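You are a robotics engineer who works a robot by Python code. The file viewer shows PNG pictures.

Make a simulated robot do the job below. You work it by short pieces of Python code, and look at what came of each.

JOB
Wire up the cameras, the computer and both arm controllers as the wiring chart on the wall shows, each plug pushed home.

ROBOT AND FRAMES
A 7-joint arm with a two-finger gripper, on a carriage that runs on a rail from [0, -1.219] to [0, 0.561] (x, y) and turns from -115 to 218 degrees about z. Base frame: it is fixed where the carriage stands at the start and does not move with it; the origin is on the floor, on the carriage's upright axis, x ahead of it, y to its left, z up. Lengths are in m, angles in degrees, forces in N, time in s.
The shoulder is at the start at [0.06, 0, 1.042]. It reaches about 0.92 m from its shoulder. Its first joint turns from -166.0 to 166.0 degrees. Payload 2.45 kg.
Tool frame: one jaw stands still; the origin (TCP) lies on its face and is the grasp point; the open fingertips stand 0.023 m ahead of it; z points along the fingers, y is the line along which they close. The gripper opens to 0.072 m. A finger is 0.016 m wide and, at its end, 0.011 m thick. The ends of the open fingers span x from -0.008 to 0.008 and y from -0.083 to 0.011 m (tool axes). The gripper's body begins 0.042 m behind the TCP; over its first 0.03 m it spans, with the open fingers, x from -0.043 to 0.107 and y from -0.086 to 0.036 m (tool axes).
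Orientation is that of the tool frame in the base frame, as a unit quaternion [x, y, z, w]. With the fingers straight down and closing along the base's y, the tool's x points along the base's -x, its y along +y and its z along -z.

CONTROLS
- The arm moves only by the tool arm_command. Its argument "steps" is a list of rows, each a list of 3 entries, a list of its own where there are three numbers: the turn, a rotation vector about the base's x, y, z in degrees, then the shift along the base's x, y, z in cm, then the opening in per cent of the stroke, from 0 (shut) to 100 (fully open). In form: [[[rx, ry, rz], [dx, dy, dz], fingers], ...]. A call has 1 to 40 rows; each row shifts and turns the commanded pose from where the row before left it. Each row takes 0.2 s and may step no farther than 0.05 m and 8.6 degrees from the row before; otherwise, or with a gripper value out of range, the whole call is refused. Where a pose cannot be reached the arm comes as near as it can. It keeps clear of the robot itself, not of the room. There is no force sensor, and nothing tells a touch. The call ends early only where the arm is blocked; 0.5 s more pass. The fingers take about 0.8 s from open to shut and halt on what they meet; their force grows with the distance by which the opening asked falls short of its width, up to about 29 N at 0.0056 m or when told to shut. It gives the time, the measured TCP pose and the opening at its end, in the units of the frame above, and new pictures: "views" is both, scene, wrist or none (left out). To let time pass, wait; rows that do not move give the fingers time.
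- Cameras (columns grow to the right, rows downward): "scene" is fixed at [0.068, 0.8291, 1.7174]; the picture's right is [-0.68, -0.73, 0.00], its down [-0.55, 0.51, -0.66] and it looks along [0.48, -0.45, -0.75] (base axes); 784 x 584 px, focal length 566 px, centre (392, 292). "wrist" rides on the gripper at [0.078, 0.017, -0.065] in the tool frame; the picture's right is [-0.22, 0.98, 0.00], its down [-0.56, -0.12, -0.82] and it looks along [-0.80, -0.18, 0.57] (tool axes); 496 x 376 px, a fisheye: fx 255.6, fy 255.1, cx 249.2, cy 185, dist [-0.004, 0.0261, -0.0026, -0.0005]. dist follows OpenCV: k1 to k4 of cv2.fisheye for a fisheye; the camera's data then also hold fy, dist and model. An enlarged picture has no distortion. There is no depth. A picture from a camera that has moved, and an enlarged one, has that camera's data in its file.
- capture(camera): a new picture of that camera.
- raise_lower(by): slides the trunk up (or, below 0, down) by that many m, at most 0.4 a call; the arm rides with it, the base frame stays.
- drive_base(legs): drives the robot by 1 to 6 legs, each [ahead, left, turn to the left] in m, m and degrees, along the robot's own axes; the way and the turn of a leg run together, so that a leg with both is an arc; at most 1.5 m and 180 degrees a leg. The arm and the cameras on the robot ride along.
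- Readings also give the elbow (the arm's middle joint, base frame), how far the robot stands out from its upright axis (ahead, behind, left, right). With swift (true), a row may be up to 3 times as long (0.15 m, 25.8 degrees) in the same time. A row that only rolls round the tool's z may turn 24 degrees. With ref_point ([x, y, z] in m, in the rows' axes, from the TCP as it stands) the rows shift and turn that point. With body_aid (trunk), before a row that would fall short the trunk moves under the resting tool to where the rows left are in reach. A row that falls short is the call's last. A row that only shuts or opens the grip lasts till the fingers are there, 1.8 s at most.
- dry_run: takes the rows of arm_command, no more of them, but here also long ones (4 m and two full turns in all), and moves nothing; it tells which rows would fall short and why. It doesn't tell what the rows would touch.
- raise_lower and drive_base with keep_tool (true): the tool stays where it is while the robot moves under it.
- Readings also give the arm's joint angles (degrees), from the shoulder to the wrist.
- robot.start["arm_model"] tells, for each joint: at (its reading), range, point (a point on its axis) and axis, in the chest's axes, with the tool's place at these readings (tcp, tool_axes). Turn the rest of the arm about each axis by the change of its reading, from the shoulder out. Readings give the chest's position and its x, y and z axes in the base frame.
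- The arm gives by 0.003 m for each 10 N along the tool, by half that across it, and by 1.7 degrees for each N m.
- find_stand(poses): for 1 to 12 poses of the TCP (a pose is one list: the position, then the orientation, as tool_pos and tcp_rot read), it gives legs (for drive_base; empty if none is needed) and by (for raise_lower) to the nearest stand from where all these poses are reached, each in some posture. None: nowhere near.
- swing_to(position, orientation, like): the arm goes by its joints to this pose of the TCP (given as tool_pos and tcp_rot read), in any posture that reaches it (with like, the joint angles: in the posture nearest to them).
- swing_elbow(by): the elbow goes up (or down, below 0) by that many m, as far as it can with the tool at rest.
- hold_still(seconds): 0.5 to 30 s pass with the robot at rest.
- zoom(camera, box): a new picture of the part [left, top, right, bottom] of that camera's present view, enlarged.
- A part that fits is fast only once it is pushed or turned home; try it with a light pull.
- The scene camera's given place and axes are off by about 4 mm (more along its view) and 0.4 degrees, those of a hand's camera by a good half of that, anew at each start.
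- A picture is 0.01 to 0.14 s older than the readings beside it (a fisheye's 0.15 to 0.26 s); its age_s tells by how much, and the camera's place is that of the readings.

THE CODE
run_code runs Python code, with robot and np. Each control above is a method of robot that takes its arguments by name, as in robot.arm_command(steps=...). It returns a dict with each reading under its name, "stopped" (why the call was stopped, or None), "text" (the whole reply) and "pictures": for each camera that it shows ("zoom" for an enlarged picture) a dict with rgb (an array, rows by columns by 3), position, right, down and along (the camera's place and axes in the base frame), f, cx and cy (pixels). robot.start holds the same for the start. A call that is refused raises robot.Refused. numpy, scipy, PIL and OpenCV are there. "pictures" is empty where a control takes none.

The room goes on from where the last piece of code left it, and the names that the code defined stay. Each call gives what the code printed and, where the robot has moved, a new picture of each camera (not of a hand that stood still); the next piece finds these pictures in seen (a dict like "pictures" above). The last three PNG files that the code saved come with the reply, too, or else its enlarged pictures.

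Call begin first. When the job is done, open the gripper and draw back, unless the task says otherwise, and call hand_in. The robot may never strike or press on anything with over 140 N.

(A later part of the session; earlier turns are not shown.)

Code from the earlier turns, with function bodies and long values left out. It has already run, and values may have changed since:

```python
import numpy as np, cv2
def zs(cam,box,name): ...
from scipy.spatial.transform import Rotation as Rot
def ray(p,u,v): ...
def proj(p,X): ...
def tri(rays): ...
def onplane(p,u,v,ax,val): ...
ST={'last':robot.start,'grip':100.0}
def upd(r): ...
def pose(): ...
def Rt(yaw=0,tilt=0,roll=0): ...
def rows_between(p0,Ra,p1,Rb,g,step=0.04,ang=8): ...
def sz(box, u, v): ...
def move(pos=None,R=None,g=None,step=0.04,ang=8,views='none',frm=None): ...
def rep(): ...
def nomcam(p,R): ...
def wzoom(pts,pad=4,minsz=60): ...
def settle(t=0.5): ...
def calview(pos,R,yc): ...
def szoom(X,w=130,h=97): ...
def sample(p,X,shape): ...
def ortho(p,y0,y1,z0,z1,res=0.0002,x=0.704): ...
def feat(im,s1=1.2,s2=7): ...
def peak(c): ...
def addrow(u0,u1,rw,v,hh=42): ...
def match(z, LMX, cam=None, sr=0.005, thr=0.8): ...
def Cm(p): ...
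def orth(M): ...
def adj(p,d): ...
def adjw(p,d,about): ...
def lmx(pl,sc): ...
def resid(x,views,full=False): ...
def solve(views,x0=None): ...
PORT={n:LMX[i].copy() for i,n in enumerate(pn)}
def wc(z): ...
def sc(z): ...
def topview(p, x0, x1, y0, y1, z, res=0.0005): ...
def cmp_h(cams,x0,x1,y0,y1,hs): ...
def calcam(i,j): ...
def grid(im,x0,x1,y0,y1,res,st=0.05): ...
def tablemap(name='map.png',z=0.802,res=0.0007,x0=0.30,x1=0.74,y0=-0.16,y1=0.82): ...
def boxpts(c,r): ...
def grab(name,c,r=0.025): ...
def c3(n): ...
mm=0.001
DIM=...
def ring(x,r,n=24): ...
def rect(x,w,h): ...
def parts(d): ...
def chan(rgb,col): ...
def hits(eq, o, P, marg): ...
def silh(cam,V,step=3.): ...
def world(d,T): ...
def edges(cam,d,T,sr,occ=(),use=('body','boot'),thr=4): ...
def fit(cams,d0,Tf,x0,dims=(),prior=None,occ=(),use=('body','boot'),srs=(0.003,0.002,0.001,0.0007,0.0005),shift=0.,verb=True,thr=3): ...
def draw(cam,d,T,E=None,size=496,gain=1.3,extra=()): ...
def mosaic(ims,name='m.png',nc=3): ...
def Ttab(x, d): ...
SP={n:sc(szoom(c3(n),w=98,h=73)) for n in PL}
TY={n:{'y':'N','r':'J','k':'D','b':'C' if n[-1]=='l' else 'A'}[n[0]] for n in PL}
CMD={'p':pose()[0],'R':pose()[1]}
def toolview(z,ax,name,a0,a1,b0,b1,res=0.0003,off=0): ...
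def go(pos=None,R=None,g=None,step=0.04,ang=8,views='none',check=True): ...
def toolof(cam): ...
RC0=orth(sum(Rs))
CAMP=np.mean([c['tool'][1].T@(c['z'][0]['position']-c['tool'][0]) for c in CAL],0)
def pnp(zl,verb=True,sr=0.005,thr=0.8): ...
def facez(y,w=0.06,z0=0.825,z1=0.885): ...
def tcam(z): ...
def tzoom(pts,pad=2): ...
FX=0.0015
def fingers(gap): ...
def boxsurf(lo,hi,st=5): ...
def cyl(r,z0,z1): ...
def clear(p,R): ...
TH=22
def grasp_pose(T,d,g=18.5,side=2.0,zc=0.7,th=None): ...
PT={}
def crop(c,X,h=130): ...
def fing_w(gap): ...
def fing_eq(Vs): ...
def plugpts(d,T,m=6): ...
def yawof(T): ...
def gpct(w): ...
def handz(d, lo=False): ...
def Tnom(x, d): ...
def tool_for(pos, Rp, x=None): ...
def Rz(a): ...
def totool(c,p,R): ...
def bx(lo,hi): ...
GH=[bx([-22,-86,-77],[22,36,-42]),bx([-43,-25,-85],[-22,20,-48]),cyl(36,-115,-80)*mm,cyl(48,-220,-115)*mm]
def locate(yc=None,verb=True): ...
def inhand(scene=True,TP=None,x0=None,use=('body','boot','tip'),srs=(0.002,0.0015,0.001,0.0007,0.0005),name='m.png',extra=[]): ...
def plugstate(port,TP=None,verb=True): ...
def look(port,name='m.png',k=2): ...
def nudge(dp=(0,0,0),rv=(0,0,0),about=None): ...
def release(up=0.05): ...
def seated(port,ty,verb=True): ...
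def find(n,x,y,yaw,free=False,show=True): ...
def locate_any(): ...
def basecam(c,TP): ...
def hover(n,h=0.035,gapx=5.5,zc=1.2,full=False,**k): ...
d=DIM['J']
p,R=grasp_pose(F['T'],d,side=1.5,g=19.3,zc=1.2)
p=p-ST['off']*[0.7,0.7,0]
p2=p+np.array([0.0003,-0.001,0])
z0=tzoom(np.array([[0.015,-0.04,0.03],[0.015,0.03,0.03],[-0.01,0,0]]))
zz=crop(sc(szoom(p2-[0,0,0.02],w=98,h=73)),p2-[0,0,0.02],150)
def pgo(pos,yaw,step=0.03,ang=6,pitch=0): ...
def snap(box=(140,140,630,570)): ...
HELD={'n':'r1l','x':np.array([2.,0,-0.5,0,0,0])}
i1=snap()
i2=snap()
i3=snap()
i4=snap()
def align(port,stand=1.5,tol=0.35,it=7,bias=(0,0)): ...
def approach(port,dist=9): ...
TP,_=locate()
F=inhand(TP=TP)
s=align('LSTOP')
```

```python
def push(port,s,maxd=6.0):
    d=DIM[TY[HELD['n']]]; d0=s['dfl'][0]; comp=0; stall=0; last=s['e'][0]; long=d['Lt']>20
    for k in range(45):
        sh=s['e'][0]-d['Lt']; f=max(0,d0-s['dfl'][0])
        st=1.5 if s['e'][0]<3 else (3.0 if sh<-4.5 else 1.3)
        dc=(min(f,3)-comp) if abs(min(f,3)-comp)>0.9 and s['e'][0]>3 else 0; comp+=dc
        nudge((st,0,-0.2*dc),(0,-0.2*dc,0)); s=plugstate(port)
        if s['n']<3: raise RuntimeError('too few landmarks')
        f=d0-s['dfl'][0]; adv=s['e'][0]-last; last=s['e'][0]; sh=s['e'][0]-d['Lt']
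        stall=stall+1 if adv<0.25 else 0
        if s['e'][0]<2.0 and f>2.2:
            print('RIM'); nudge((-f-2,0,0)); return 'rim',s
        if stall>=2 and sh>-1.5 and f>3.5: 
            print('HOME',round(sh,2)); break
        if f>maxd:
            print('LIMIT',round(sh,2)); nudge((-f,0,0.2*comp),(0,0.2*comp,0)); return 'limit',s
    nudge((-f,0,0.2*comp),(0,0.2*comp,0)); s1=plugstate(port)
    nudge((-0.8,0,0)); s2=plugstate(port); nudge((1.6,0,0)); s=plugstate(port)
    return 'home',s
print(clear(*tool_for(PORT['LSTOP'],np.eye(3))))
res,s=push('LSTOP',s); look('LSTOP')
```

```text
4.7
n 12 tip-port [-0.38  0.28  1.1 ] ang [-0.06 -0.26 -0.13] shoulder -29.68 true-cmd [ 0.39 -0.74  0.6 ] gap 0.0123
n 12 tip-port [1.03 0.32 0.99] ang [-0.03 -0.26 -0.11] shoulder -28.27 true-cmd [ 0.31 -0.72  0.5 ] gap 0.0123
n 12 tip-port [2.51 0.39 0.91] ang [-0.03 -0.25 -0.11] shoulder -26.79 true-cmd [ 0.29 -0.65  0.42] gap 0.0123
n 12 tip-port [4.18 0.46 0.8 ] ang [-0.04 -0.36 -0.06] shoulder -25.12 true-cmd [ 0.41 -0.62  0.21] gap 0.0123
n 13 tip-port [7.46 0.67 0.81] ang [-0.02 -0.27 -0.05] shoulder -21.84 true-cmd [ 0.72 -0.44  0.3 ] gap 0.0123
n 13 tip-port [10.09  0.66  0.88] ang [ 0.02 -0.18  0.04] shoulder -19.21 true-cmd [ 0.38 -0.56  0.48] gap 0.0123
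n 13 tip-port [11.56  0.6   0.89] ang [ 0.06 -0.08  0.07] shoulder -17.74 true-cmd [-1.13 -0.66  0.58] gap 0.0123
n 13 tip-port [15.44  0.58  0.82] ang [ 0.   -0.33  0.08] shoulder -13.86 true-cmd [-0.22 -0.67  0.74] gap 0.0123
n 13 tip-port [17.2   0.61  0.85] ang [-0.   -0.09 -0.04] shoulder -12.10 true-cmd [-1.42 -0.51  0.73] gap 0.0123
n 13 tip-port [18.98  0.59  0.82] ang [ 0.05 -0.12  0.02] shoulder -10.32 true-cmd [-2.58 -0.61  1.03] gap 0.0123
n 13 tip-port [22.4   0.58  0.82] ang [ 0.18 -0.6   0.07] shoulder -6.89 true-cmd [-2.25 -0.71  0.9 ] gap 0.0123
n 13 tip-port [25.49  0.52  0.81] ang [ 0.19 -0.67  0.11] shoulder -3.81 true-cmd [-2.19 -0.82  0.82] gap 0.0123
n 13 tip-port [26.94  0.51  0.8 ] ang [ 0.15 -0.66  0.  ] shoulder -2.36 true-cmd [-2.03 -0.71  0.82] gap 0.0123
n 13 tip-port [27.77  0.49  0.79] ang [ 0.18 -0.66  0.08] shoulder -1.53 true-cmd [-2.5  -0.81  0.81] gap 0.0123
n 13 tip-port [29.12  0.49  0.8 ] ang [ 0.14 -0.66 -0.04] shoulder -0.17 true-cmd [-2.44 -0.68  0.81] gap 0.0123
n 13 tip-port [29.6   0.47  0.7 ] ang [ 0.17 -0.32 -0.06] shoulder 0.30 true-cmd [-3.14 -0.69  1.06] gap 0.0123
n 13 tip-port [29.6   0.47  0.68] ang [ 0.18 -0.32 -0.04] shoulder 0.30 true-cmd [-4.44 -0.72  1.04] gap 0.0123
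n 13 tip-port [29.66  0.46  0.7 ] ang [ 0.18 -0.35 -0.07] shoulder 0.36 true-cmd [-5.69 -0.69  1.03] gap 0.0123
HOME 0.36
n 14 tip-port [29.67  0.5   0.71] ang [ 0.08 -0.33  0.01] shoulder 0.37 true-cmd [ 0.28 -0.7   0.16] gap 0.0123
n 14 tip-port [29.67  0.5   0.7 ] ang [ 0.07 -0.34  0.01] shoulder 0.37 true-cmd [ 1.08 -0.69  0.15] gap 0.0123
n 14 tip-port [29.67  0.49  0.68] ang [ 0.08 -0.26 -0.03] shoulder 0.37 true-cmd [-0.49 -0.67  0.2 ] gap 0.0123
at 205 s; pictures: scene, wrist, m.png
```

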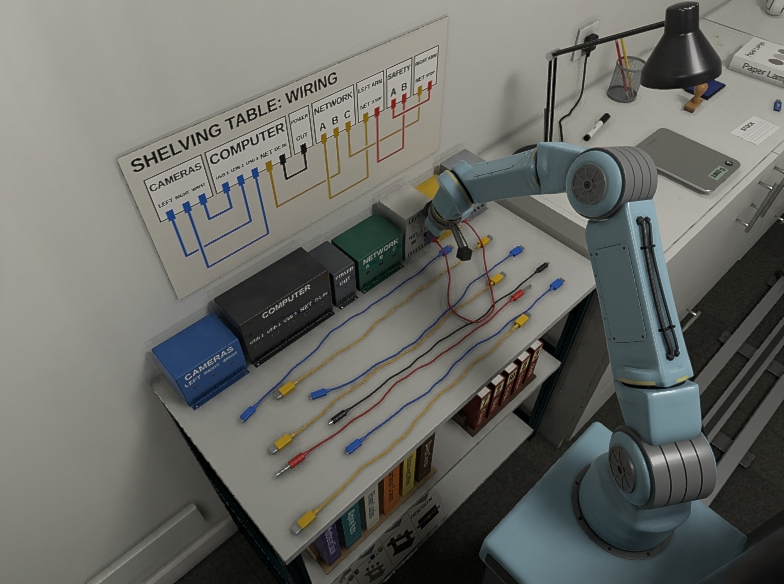

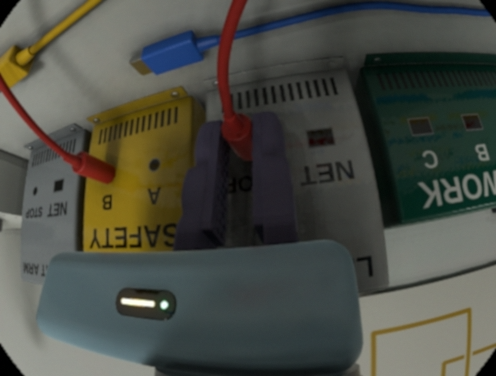

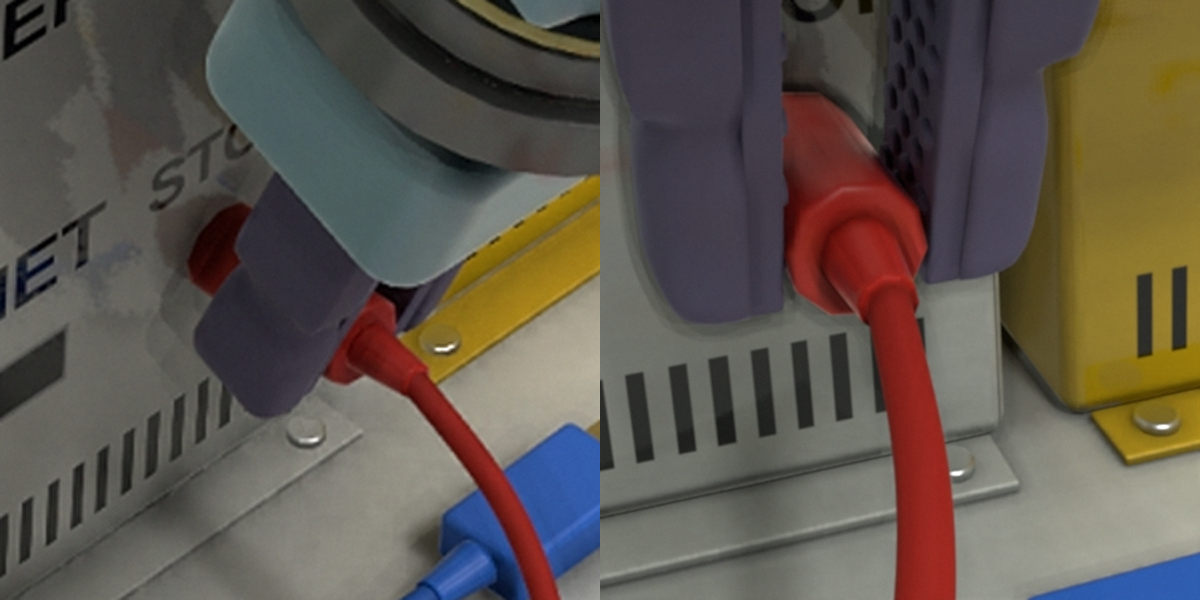

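```python
release()
def park():
    p=CMD['p']; 
    if p[2]<0.93: go([min(p[0],0.62),p[1],0.94])
    go([0.52,-0.10,1.05],Rt(0,TH))
park()
mosaic([seated('LSTOP','J'),seated('SB','J')]); tablemap()
```

```text
LSTOP shoulder mm 0.47 [0.22 0.05] med 0.21
SB shoulder mm 0.24 [-0.14 -0.39] med 0.20
at 210 s; pictures: scene, wrist, m.png, map.png
```

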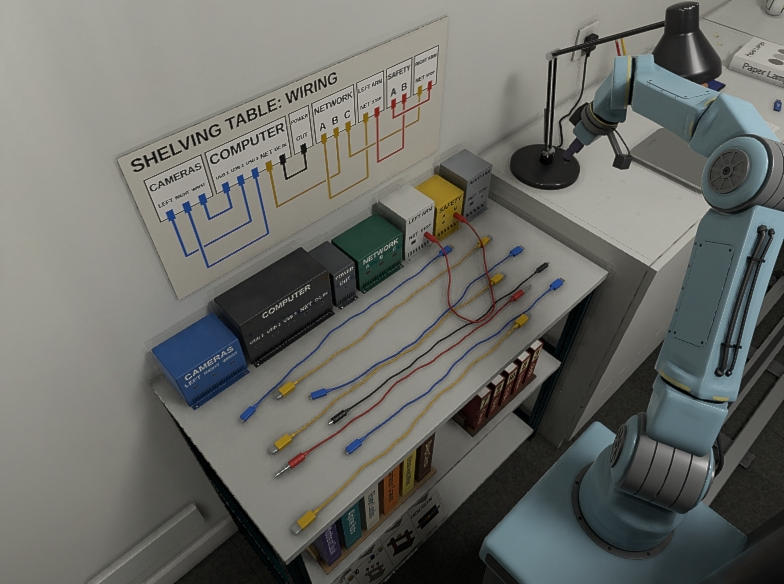

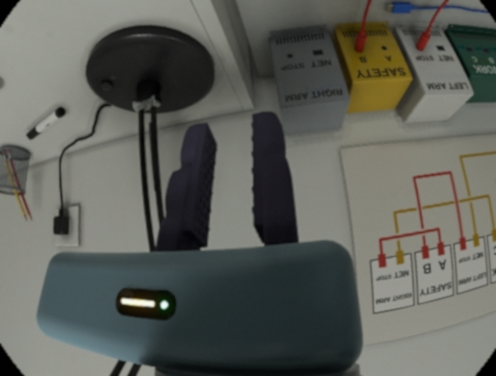

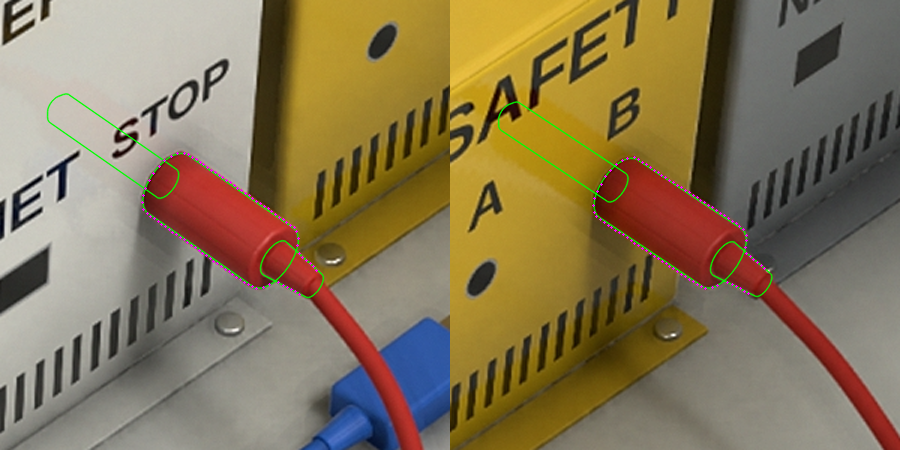

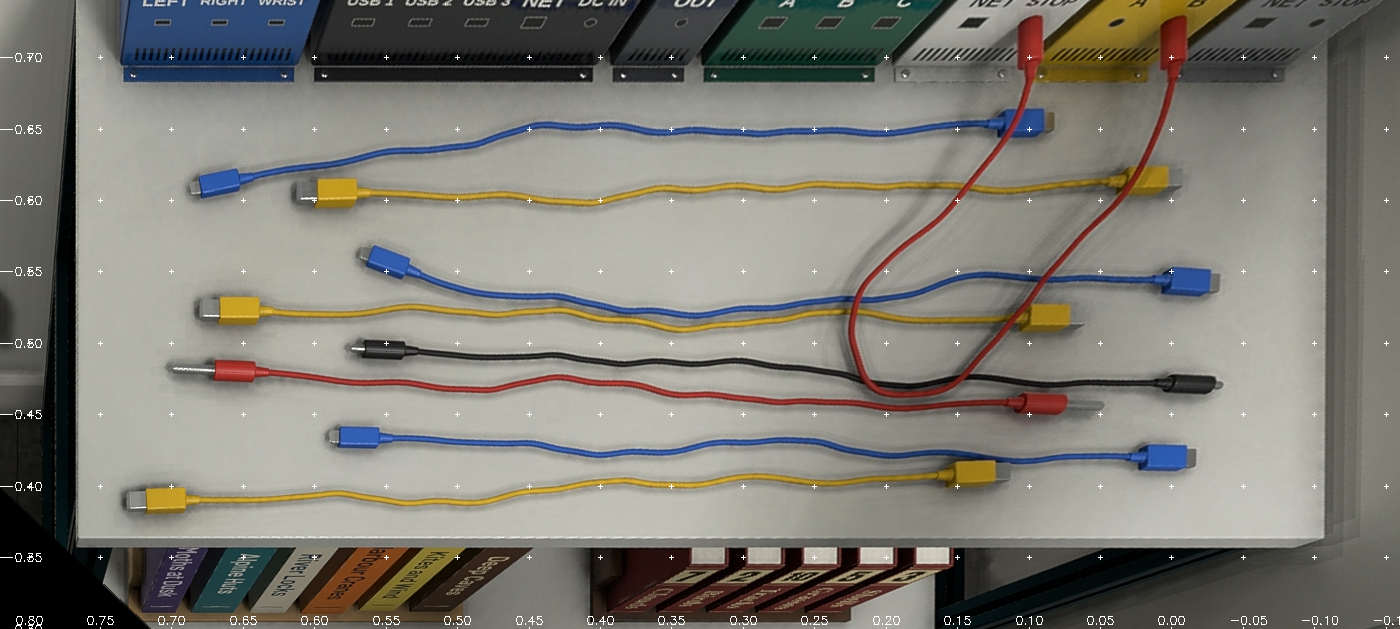

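```python
w=wc(seen['wrist']); s_=sc(seen['scene'])
print('lamp pole foot',tri([ray(s_,548,158),ray(w,148,100)]))
print('outlet plug',tri([ray(s_,591,42),ray(w,61,222)]))
print('marker',tri([ray(s_,598,127),ray(w,47,122)]))
for zt in (0.86,0.88,0.90): print(zt,'desk edge',onplane(s_,656,266,2,zt),onplane(s_,500,173,2,zt),'wrist',onplane(w,215,60,2,zt),onplane(w,238,108,2,zt))
print('lamp elbow ray',[onplane(s_,552,53,0,x) for x in (0.7,0.75,0.8)]); print('shade rim',[onplane(s_,660,80,1,y) for y in (-0.2,-0.25,-0.3)])
cc=CAMP-0.015*RC0[:,2]; CAMBOX=cc+boxsurf([-13,-13,-13],[13,13,13],3)*mm@RC0.T
FING=np.vstack([boxsurf([-8,0,-42],[8,13,23],3),boxsurf([-8,-33,-42],[8,-12,23],3)])*mm+[FX,0,0]
GP=np.vstack([np.vstack([boxsurf([-22,-86,-77],[22,36,-42]),boxsurf([-43,-25,-85],[-22,20,-48]),cyl(36,-115,-80),cyl(50,-200,-115)])*mm+[FX,0,0],CAMBOX])
DONE={'SB':'J','LSTOP':'J'}
def clearplugs(p,R,skip=()):
    X=np.vstack([GP,FING])@R.T+p; out={}
    for n,t in DONE.items():
        if n in skip: continue
        d=DIM[t]; best=1
        for lo,hi in (([-28,-d['W']/2,-d['H']/2],[0,d['W']/2,d['H']/2]),([-38,-3.5,-3.5],[-28,3.5,3.5])):
            q=np.maximum(PORT[n]+np.array(lo)*mm-X,X-PORT[n]-np.array(hi)*mm); best=min(best,(np.linalg.norm(np.maximum(q,0),axis=1)+np.minimum(q.max(1),0)).min())
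        out[n]=round(float(best)*1000,1)
    return sorted(out.items(),key=lambda a:a[1])[:2]
go([0.50,0.0,1.02])
im=find('y1r',0.613,0.0086,-89); print(clearplugs(*grasp_pose(PT['y1r'],DIM['N'])))
z=sc(szoom([0.6,0.07,0.82],w=130,h=97)); mosaic([im,np.clip(z['rgb']*1.4,0,255).astype(np.uint8)])
```

```text
lamp pole foot (array([ 0.648 , -0.2403,  0.8971]), [6.78, 6.78])
outlet plug (array([ 0.7858, -0.567 ,  1.0221]), [0.44, 0.44])
marker (array([ 0.6518, -0.466 ,  0.8728]), [1.84, 1.84])
0.86 desk edge [ 0.2867 -0.1344  0.86  ] [ 0.7113 -0.1423  0.86  ] wrist [ 0.6586 -0.1579  0.86  ] [ 0.7853 -0.1594  0.86  ]
0.88 desk edge [ 0.2815 -0.1119  0.88  ] [ 0.696  -0.1196  0.88  ] wrist [ 0.6372 -0.1512  0.88  ] [ 0.7524 -0.1526  0.88  ]
0.9 desk edge [ 0.2763 -0.0894  0.9   ] [ 0.6808 -0.0969  0.9   ] wrist [ 0.6158 -0.1446  0.9   ] [ 0.7194 -0.1458  0.9   ]
lamp elbow ray [array([ 0.7   , -0.2431,  1.1309]), array([ 0.75  , -0.327 ,  1.0853]), array([ 0.8   , -0.4108,  1.0397])]
shade rim [array([ 0.4416, -0.2   ,  1.186 ]), array([ 0.46  , -0.25  ,  1.1604]), array([ 0.4784, -0.3   ,  1.1347])]
fit n 90 med mm 0.083 x [612.46   9.37 -89.03] sd [0.1  0.09 0.33]
[('LSTOP', 4.9), ('SB', 18.9)]
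at 211 s; pictures: scene, wrist, m.png
```

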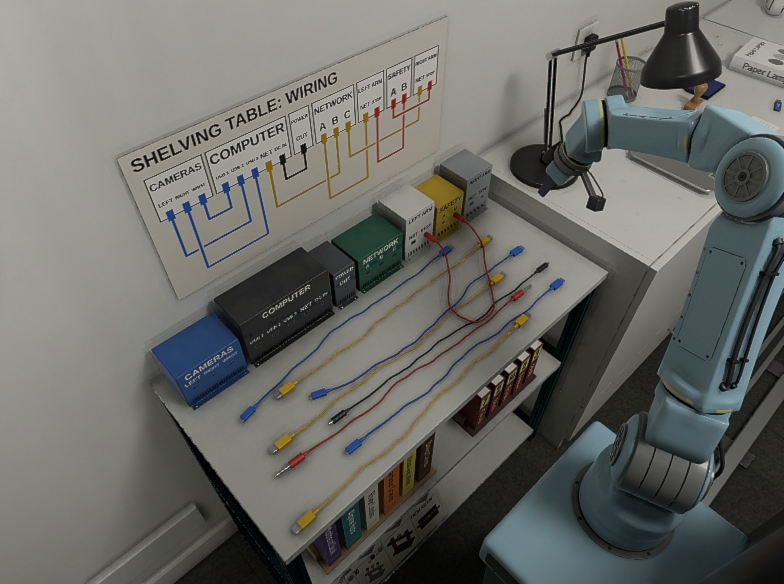

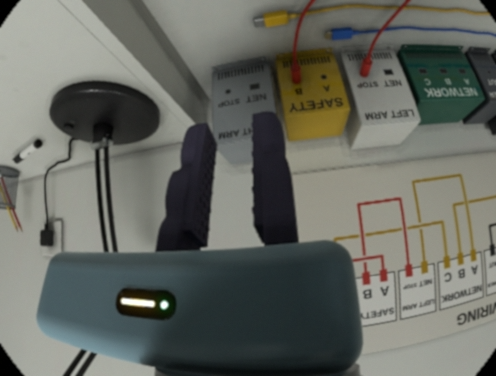

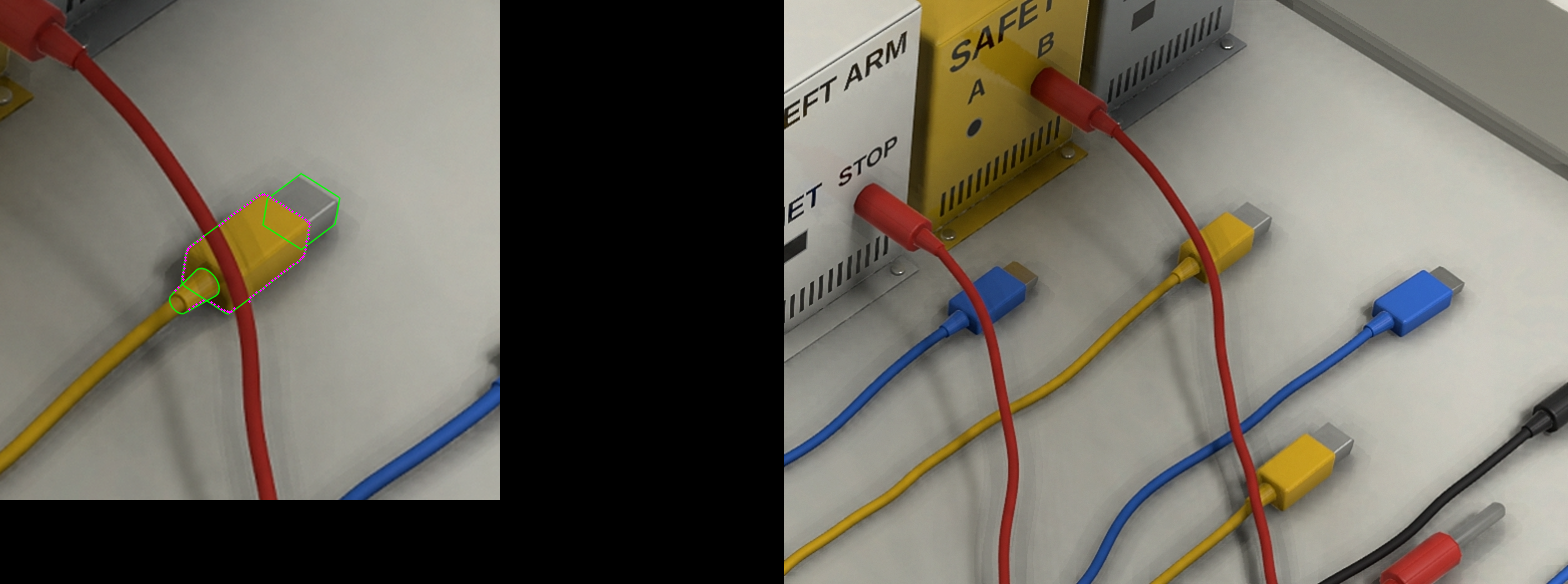

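```python
def descend(n,F,slide=0.0,side=2.0,g=19.0,zc=1.0,th=None):
    d=DIM[TY[n]]; PT[n]=F['T']; p,R=grasp_pose(F['T'],d,side=side,g=g,zc=zc,th=th); p=p-ST['off']*[0.7,0.7,0]
    f=F['T'][1][:,0]*[1,1,0]*slide
    if slide: go(np.r_[(p+f)[:2],CMD['p'][2]],R,step=0.015)
    go(p+f+[0,0,0.007],R,step=0.015); go(p+f+[0,0,0.001 if slide else 0],step=0.004)
    if slide: go(p,step=0.005)
    settle(); rep(); TP,nn=locate_any()
    if nn>=3: print('true-cmd',np.round((TP[0]-CMD['p'])*1000,2))
    z0=tzoom(np.array([[0.02,-0.04,0.035],[0.02,0.025,0.035],[-0.015,0,0.005]]))
    HELD['n']=n; HELD['x']=np.array([g-18.5,0,0.7-zc,0,0,0.])
    return np.clip(z0['rgb']*1.4,0,255).astype(np.uint8)
go([0.60,0.02,0.93],Rt(-85,TH))
F=hover('y1r',h=0.05)
im=descend('y1r',F,slide=0.015); mosaic([im],'m2.png')
```

```text
clear 29.9
pos [0.6225 0.033  0.8764] err mm [ 1.3297 -2.2468  2.216 ] deg [0.078  0.1221 0.0802] gap 0.0197 q [16.0, 44.6, -5.5, 81.8, -37.6, 56.0, 68.5]
pnp n 18 med 0.065 corr [ 0.01 -0.37  0.41] [ 0.17 -0.21 -0.12]
true-cmd [ 1.29 -1.31  0.15]
fit n 223 med mm 0.061 x [613.05   8.32 -89.06  -1.     0.58   0.76] sd [0.06 0.09 0.16 0.12 0.34 0.51]
scene est [612.5   9.4 804.3] -89.0
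pos [0.621  0.0325 0.8251] err mm [-0.0659 -2.8148  0.816 ] deg [-0.0177  0.2163  0.1766] gap 0.0197 q [16.1, 48.4, -5.2, 83.9, -38.0, 49.7, 74.0]
pnp n 5 med 0.013 corr [-0.57  0.1   0.5 ] [ 0.07 -0.03 -0.05]
true-cmd [ 0.1  -1.15  0.88]
at 219 s; pictures: scene, wrist, m.png, m2.png
```

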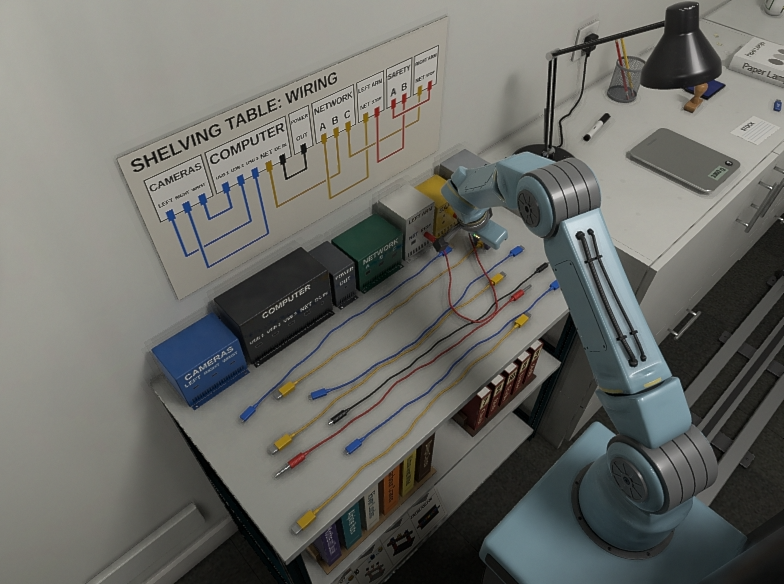

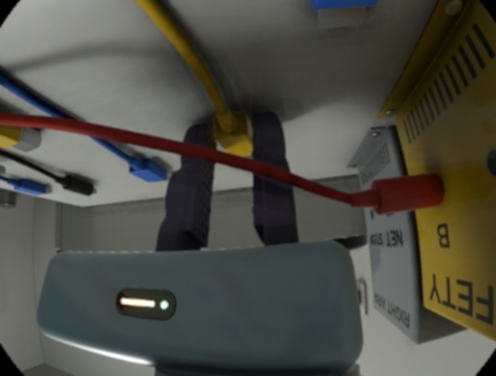

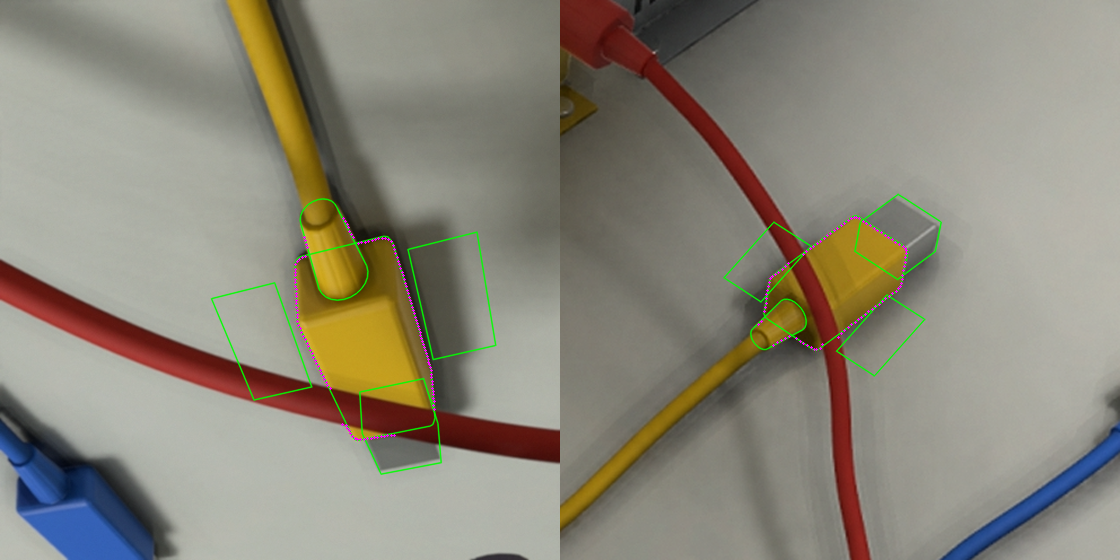

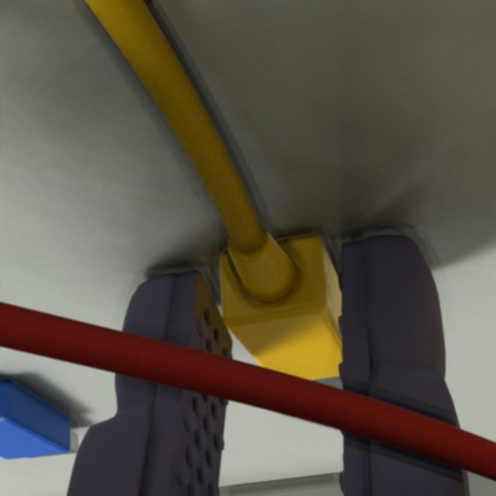

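```python
ZT=0.7977
go(CMD['p']-[0,0,0.0013]); settle(); TP,nn=locate_any(); print('true',TP[0],'true-cmd',np.round((TP[0]-CMD['p'])*1000,2))
go(g=0); settle(); print(ST['last']['finger_gap'])
go(CMD['p']+[0,-0.012,0.010],step=0.006)
pgo([0.615,-0.04,0.835],-80,step=0.015); pgo([0.62,-0.05,0.865],-45,step=0.015); pgo([0.645,-0.03,0.865],-5,step=0.015)
YB=0.2
def inhand(scene=True,TP=None,x0=None,use=('body','boot','tip'),srs=(0.002,0.0015,0.001,0.0007,0.0005),name='m.png',extra=[],size=600):
    d=DIM[TY[HELD['n']]]; x0=HELD['x'] if x0 is None else x0; gap=ST['last']['finger_gap']
    cams=[tcam(tzoom(plugpts(d,Tnom(x0,d),4)))]; fe=fing_eq(fingers(gap)); occ=[fe]
    if scene:
        if TP is None: TP,_=locate()
        X=TP[0]+TP[1]@Tnom(x0,d)[0]; zsn=crop(sc(szoom(X,w=98,h=73)),X,150)
        cams.append(totool(zsn,*TP)); occ.append(fe+fing_eq(GH))
    for c in extra: cams.append(c); occ.append(fe+fing_eq(GH))
    pr=lambda x,d_,T: np.array([x[0]/3,(x[1]-YB)/0.25,x[2]/3,x[3]/0.35,x[4]/3,x[5]/(0.01 if d['rnd'] else 0.5)])
    F=fit(cams,d,Tnom,x0,prior=pr,occ=occ,use=use,srs=srs,thr=2.0)
    mosaic([draw(c,d,F['T'],e,size=size,gain=1.5) for c,e in zip(cams,F['E'])],name)
    return F
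approach('RNET'); TP,_=locate(); Fw=inhand(scene=False); F=inhand(TP=TP); HELD['x']=F['x'].copy()
```

```text
pnp n 5 med 0.015 corr [-0.56  0.07  0.51] [ 0.09 -0.03 -0.04]
true [0.6213 0.0346 0.8249] true-cmd [ 0.27 -1.01  1.92]
0.0139
pnp n 7 med 0.046 corr [-0.01  0.5   0.01] [-0.01 -0.    0.02]
fit n 88 med mm 0.032 x [ 0.26  0.18 -1.4  -0.41 -0.32  0.25] sd [0.78 0.18 0.27 0.26 0.54 0.46]
fit n 155 med mm 0.067 x [ 0.05  0.25 -1.36 -0.53 -0.21  0.26] sd [0.12 0.09 0.09 0.22 0.24 0.44]
at 229 s; pictures: scene, wrist, m.png
```

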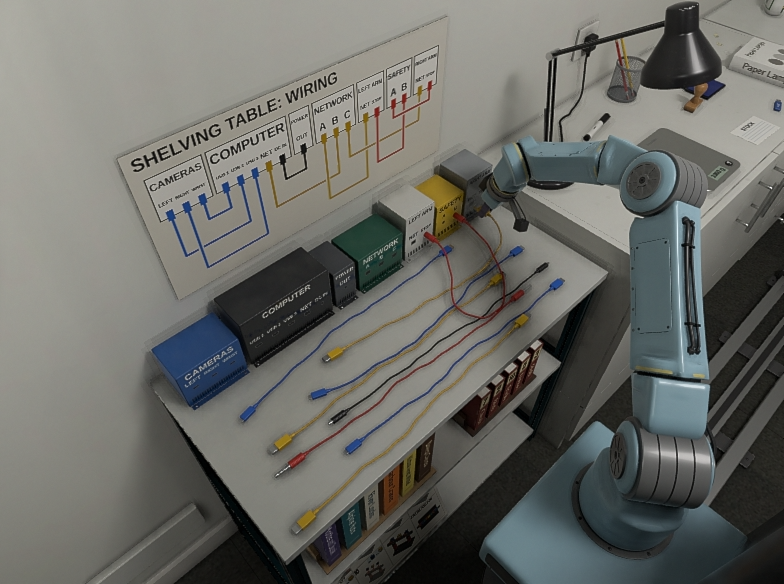

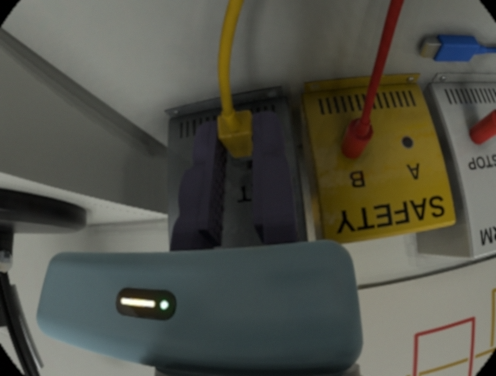

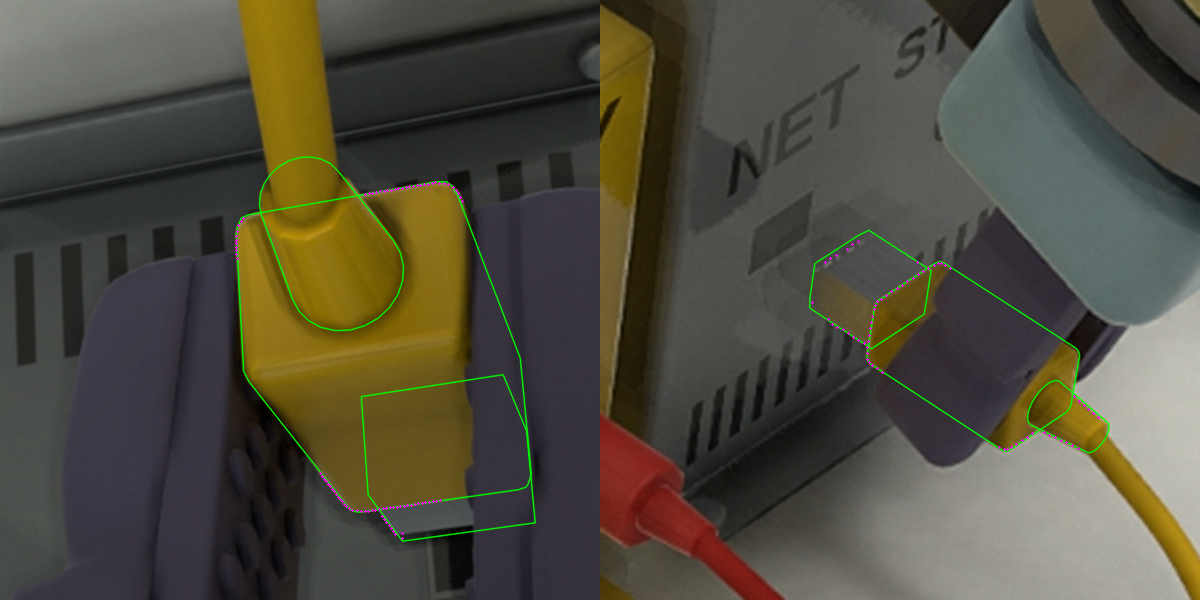

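```python
print(clear(*tool_for(PORT['RNET'],np.eye(3))),clearplugs(*tool_for(PORT['RNET'],np.eye(3))))
s=align('RNET'); res,s=push('RNET',s); look('RNET')
```

```text
5.1 [('SB', 31.4), ('LSTOP', 117.8)]
n 7 tip-port [-9.48 -1.27 -1.19] ang [ 0.21 -0.24 -0.8 ] shoulder -22.67 true-cmd [-0.   -1.2  -0.21] gap 0.0139
n 7 tip-port [-2.01  0.08  0.34] ang [ 0.2  -0.34  0.01] shoulder -15.21 true-cmd [ 0.15 -1.12  0.06] gap 0.0139
n 7 tip-port [-0.87 -0.48  0.17] ang [ 0.19 -0.33  0.15] shoulder -14.07 true-cmd [ 0.76 -1.7   0.18] gap 0.0139
n 7 tip-port [-1.98  0.09  0.31] ang [ 0.22 -0.31  0.06] shoulder -15.18 true-cmd [ 0.3  -1.47  0.47] gap 0.0139
n 7 tip-port [-0.49  0.21  0.09] ang [ 0.22 -0.17  0.11] shoulder -13.69 true-cmd [ 0.33 -1.38  0.34] gap 0.0139
n 7 tip-port [0.77 0.22 0.09] ang [ 0.2  -0.23  0.03] shoulder -12.43 true-cmd [ 0.08 -1.31  0.3 ] gap 0.0139
n 7 tip-port [2.25 0.28 0.16] ang [ 0.24 -0.34 -0.02] shoulder -10.95 true-cmd [ 0.03 -1.23  0.3 ] gap 0.0139
n 8 tip-port [3.51 0.1  0.16] ang [ 0.3  -0.29 -0.01] shoulder -9.69 true-cmd [-0.19 -1.44  0.34] gap 0.0139
n 8 tip-port [6.5  0.15 0.18] ang [ 0.28 -0.1  -0.06] shoulder -6.70 true-cmd [-0.13 -1.35  0.48] gap 0.0139
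n 8 tip-port [7.75 0.1  0.18] ang [ 0.32  0.06 -0.15] shoulder -5.45 true-cmd [-1.81 -1.35  0.6 ] gap 0.0139
n 9 tip-port [ 9.55 -0.06  0.19] ang [ 0.39 -0.15  0.19] shoulder -3.65 true-cmd [-2.97 -1.77  1.09] gap 0.0139
n 9 tip-port [11.47 -0.02  0.22] ang [ 0.3  -0.38  0.18] shoulder -1.73 true-cmd [-2.43 -1.69  0.95] gap 0.0139
n 9 tip-port [12.65 -0.08  0.2 ] ang [ 0.35 -0.35  0.24] shoulder -0.55 true-cmd [-2.55 -1.81  0.96] gap 0.0139
n 9 tip-port [13.49 -0.11  0.19] ang [ 0.36 -0.24  0.25] shoulder 0.29 true-cmd [-2.97 -1.85  1.02] gap 0.0139
n 9 tip-port [13.53 -0.13  0.16] ang [ 0.39 -0.05  0.16] shoulder 0.33 true-cmd [-4.15 -1.82  1.13] gap 0.0139
n 9 tip-port [13.56 -0.18  0.19] ang [ 0.42 -0.02  0.13] shoulder 0.36 true-cmd [-5.41 -1.87  1.19] gap 0.0137
HOME 0.36
n 9 tip-port [13.58 -0.17  0.21] ang [ 0.05 -0.23 -0.01] shoulder 0.38 true-cmd [ 0.11 -1.63  0.41] gap 0.0139
n 9 tip-port [13.57 -0.17  0.23] ang [ 0.07 -0.3   0.08] shoulder 0.37 true-cmd [ 0.86 -1.69  0.37] gap 0.0139
n 9 tip-port [13.56 -0.17  0.2 ] ang [ 0.09 -0.2   0.03] shoulder 0.36 true-cmd [-0.71 -1.67  0.42] gap 0.0139
at 247 s; pictures: scene, wrist, m.png
```

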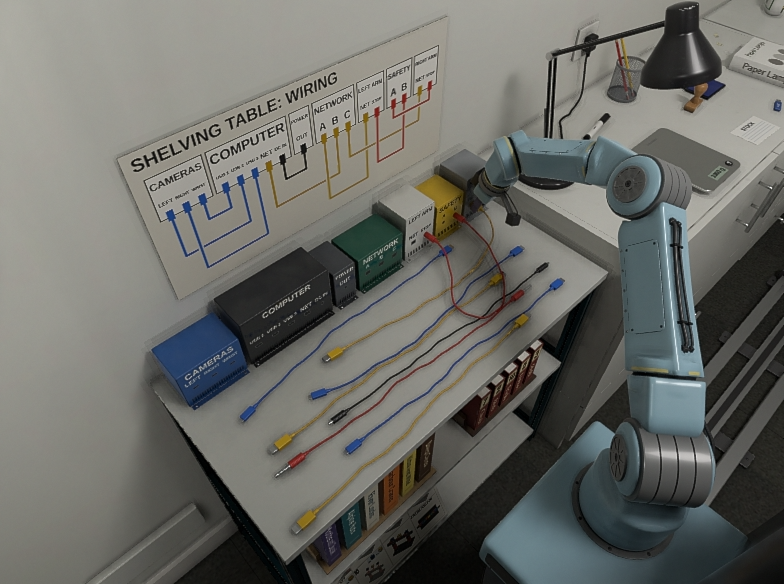

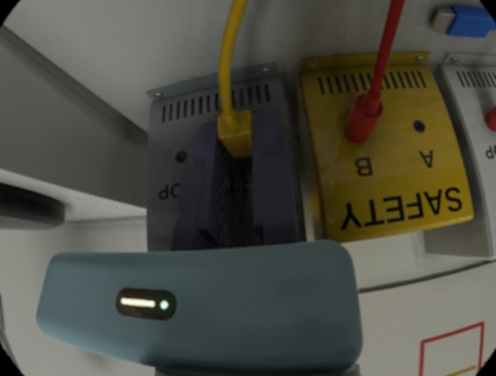

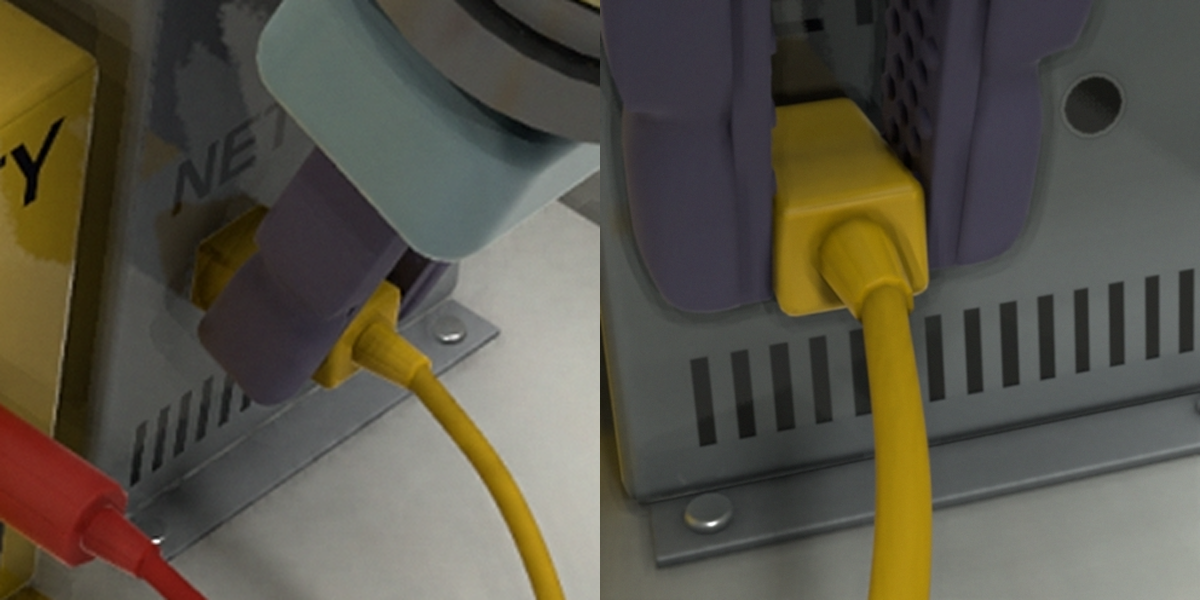

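```python
def park():
    p=CMD['p']; 
    if p[2]<0.93: go([min(p[0],0.62),p[1],0.94])
    go([0.46,0.0,1.10],Rt(0,TH))
release(); DONE['RNET']='N'; park()
mosaic([seated('RNET','N')]); tablemap()
```

```text
RNET shoulder mm 0.06 [-0.5   0.51] med 0.09
at 252 s; pictures: scene, wrist, m.png, map.png
```

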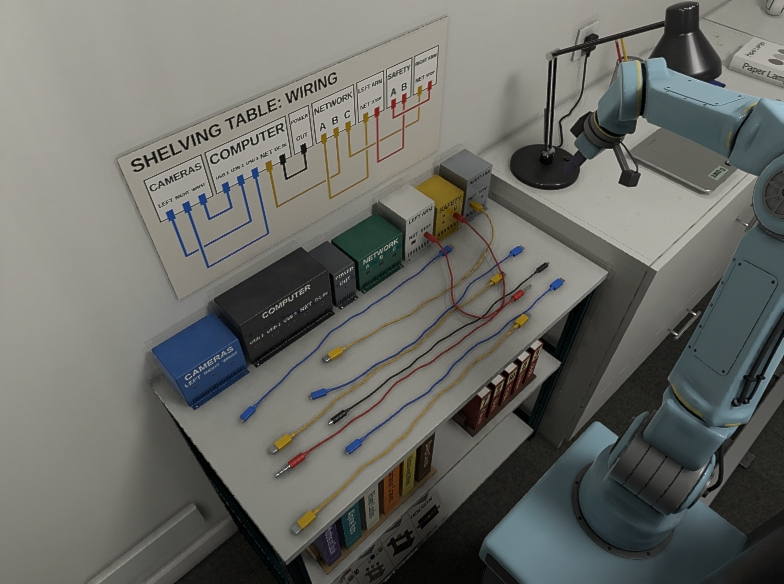

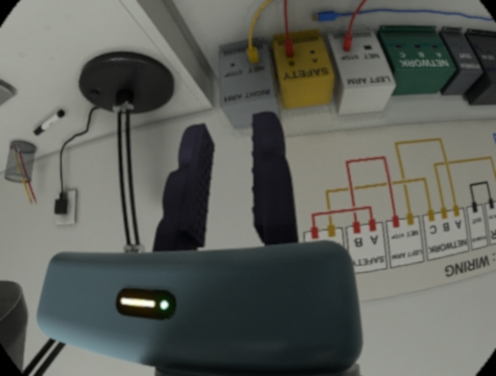

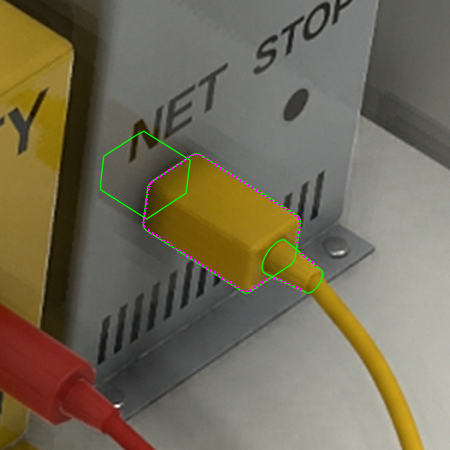

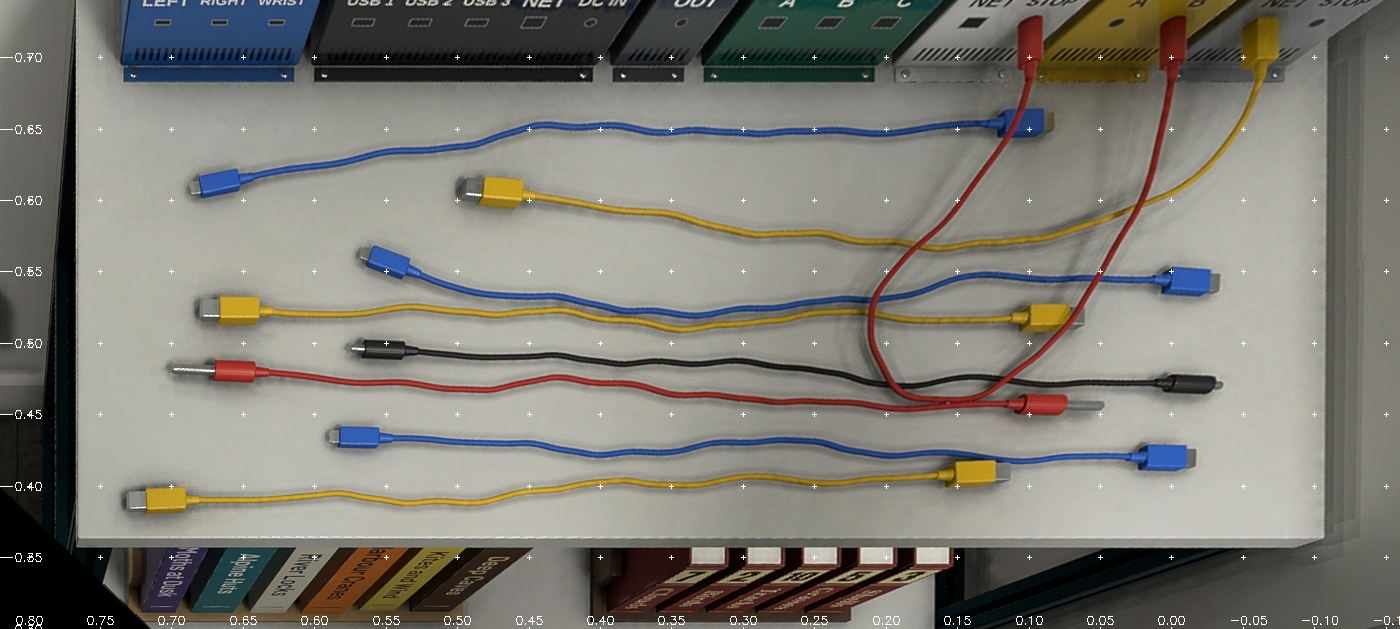

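```python
ZC=2.2
def hover(n,h=0.035,gapx=5.5,full=False,**k):
    d=DIM[TY[n]]; T=PT[n]; p,R=grasp_pose(T,d,zc=ZC,**k); print('clear',clear(p,R),clearplugs(p,R))
    if clear(p,R)<2: raise RuntimeError('too near the boxes')
    go(p+[0,0,h],R,g=gpct(d['W']+gapx)); settle(); rep()
    TP,nn=locate_any()
    if nn<5: TP=((pose()[0]+CMD['p'])/2,CMD['R'])
    print('true-cmd',np.round((TP[0]-CMD['p'])*1000,2))
    c=basecam(tcam(wzoom(plugpts(d,T,16))),TP); fw=[V@TP[1].T+TP[0] for V in fingers(ST['last']['finger_gap'])]
    x0=[T[0][0]*1000,T[0][1]*1000,yawof(T),0,0,0]
    pr=lambda x,d_,T_: np.array([x[3]/3,x[4]/(10 if full else 1.),x[5]/(0.01 if d['rnd'] else 15 if full else 1.)])
    F=fit([c,SP[n]],d,Ttab,x0,prior=pr,occ=[fing_eq(fw),[]],srs=(0.003,0.002,0.001,0.0007))
    print('scene est',np.round(T[0]*1000,1),round(yawof(T),1))
    p,R=grasp_pose(F['T'],d,zc=ZC,**k)
    foot=[np.array([[x+FX*1000,y,23] for x in(-8,8) for y in ys])*mm@R.T+p for ys in((0,12),(-d['W']-gapx,-d['W']-gapx-12))]
    ST['off']=TP[0]-CMD['p']
    mosaic([draw(c,d,F['T'],F['E'][0],extra=foot,size=500),draw(SP[n],d,F['T'],F['E'][1],extra=foot,size=500)])
    return F
im=find('y1l',0.607,0.482,85)
go([0.55,0.25,0.97],Rt(30,TH)); go([0.58,0.44,0.91],Rt(80,TH))
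F=hover('y1l'); im=descend('y1l',F,zc=ZC); mosaic([im],'m2.png')
```

```text
fit n 113 med mm 0.101 x [605.84 484.59  84.6 ] sd [0.1  0.09 0.3 ]
clear 15.0 [('LSTOP', 216.2), ('SB', 306.5)]
pos [0.5942 0.4589 0.8603] err mm [-0.0166 -1.1592  0.816 ] deg [-0.0495 -0.0268  0.0227] gap 0.0209 q [24.8, 52.6, 57.1, 97.5, -45.3, 49.6, -59.5]
pnp n 23 med 0.080 corr [-0.6  -0.61 -0.07] [-0.11 -0.17 -0.06]
true-cmd [ 0.7  -1.35 -0.02]
fit n 248 med mm 0.063 x [605.89 484.51  84.25  -0.3    0.63   0.15] sd [0.06 0.08 0.2  0.1  0.33 0.5 ]
scene est [605.8 484.6 803.6] 84.6
pos [0.5944 0.4591 0.8255] err mm [ 0.9253 -1.0986  0.816 ] deg [ 0.1302  0.0727 -0.1821] gap 0.0209 q [24.0, 55.4, 55.0, 98.7, -47.3, 45.3, -56.4]
pnp n 5 med 0.029 corr [-0.09 -0.43  0.01] [-0.13 -0.   -0.01]
true-cmd [ 1.76 -2.33 -0.37]
at 259 s; pictures: scene, wrist, m.png, m2.png
```

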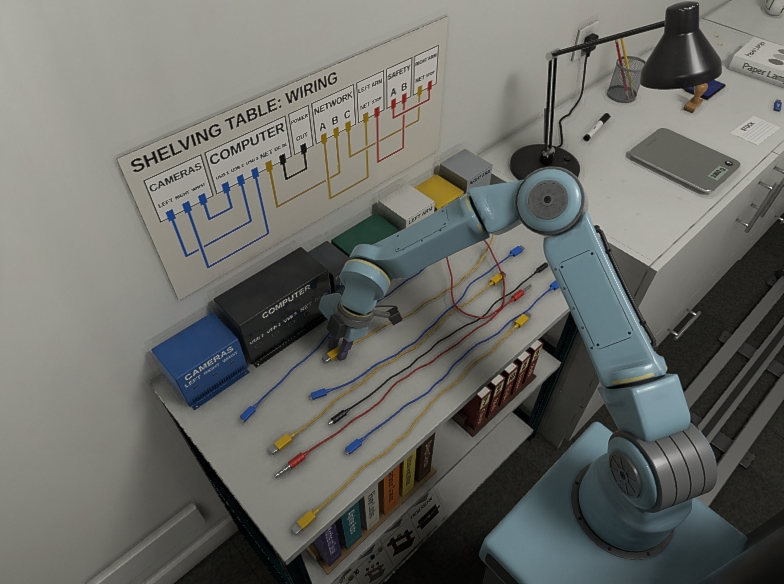

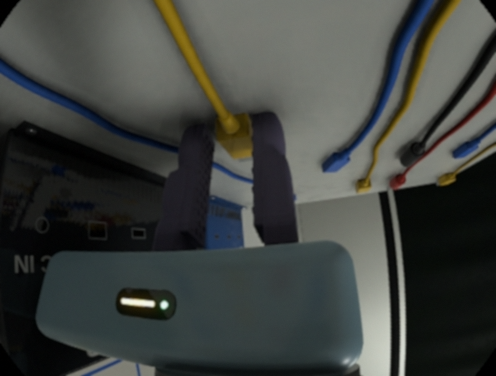

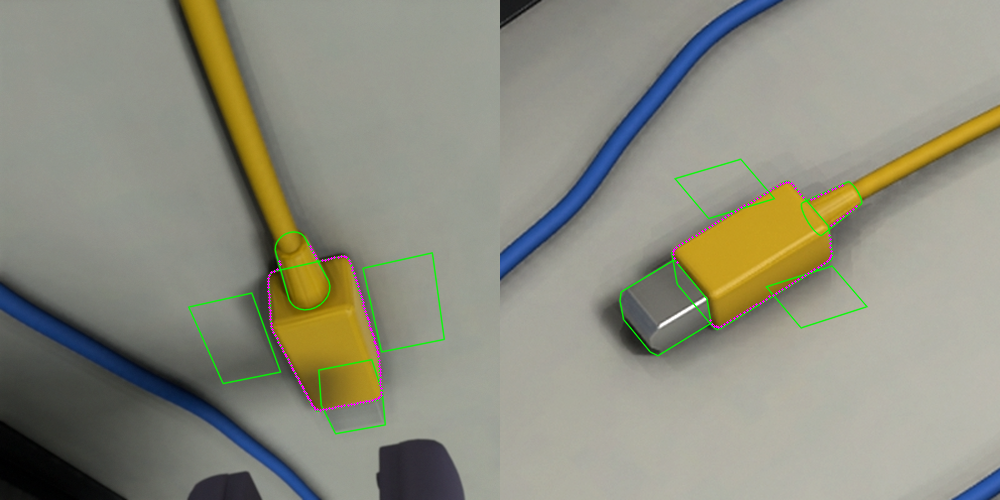

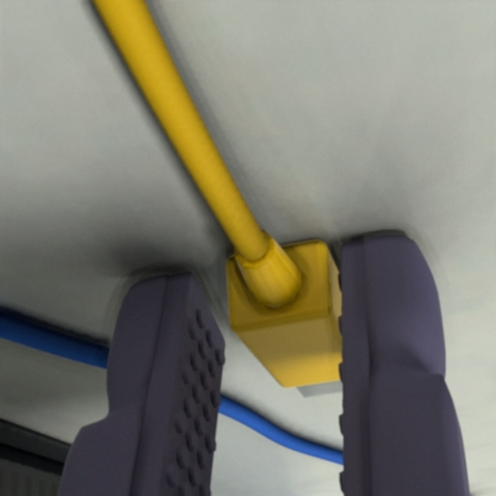

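```python
def grip():
    go(g=0); settle(); print('gap',ST['last']['finger_gap'],'W',DIM[TY[HELD['n']]]['W'])
grip(); go(CMD['p']+[-0.003,0,0.03],step=0.015)
pgo([0.58,0.44,0.91],70); pgo([0.57,0.33,0.96],35); pgo([0.58,0.24,0.95],0); i1=snap()
approach('NC'); TP,_=locate(); Fw=inhand(scene=False); F=inhand(TP=TP,size=500); HELD['x']=F['x'].copy()
```

```text
gap 0.014 W 14.7
pnp n 13 med 0.031 corr [-0.84 -0.52 -0.25] [0.03 0.01 0.02]
fit n 75 med mm 0.024 x [ 2.22  0.4  -1.28  0.21 -0.59 -0.11] sd [0.84 0.2  0.28 0.29 0.59 0.47]
fit n 120 med mm 0.040 x [ 1.88  0.52 -1.19  0.32 -0.3  -0.14] sd [0.18 0.1  0.11 0.21 0.26 0.46]
at 269 s; pictures: scene, wrist, m.png
```

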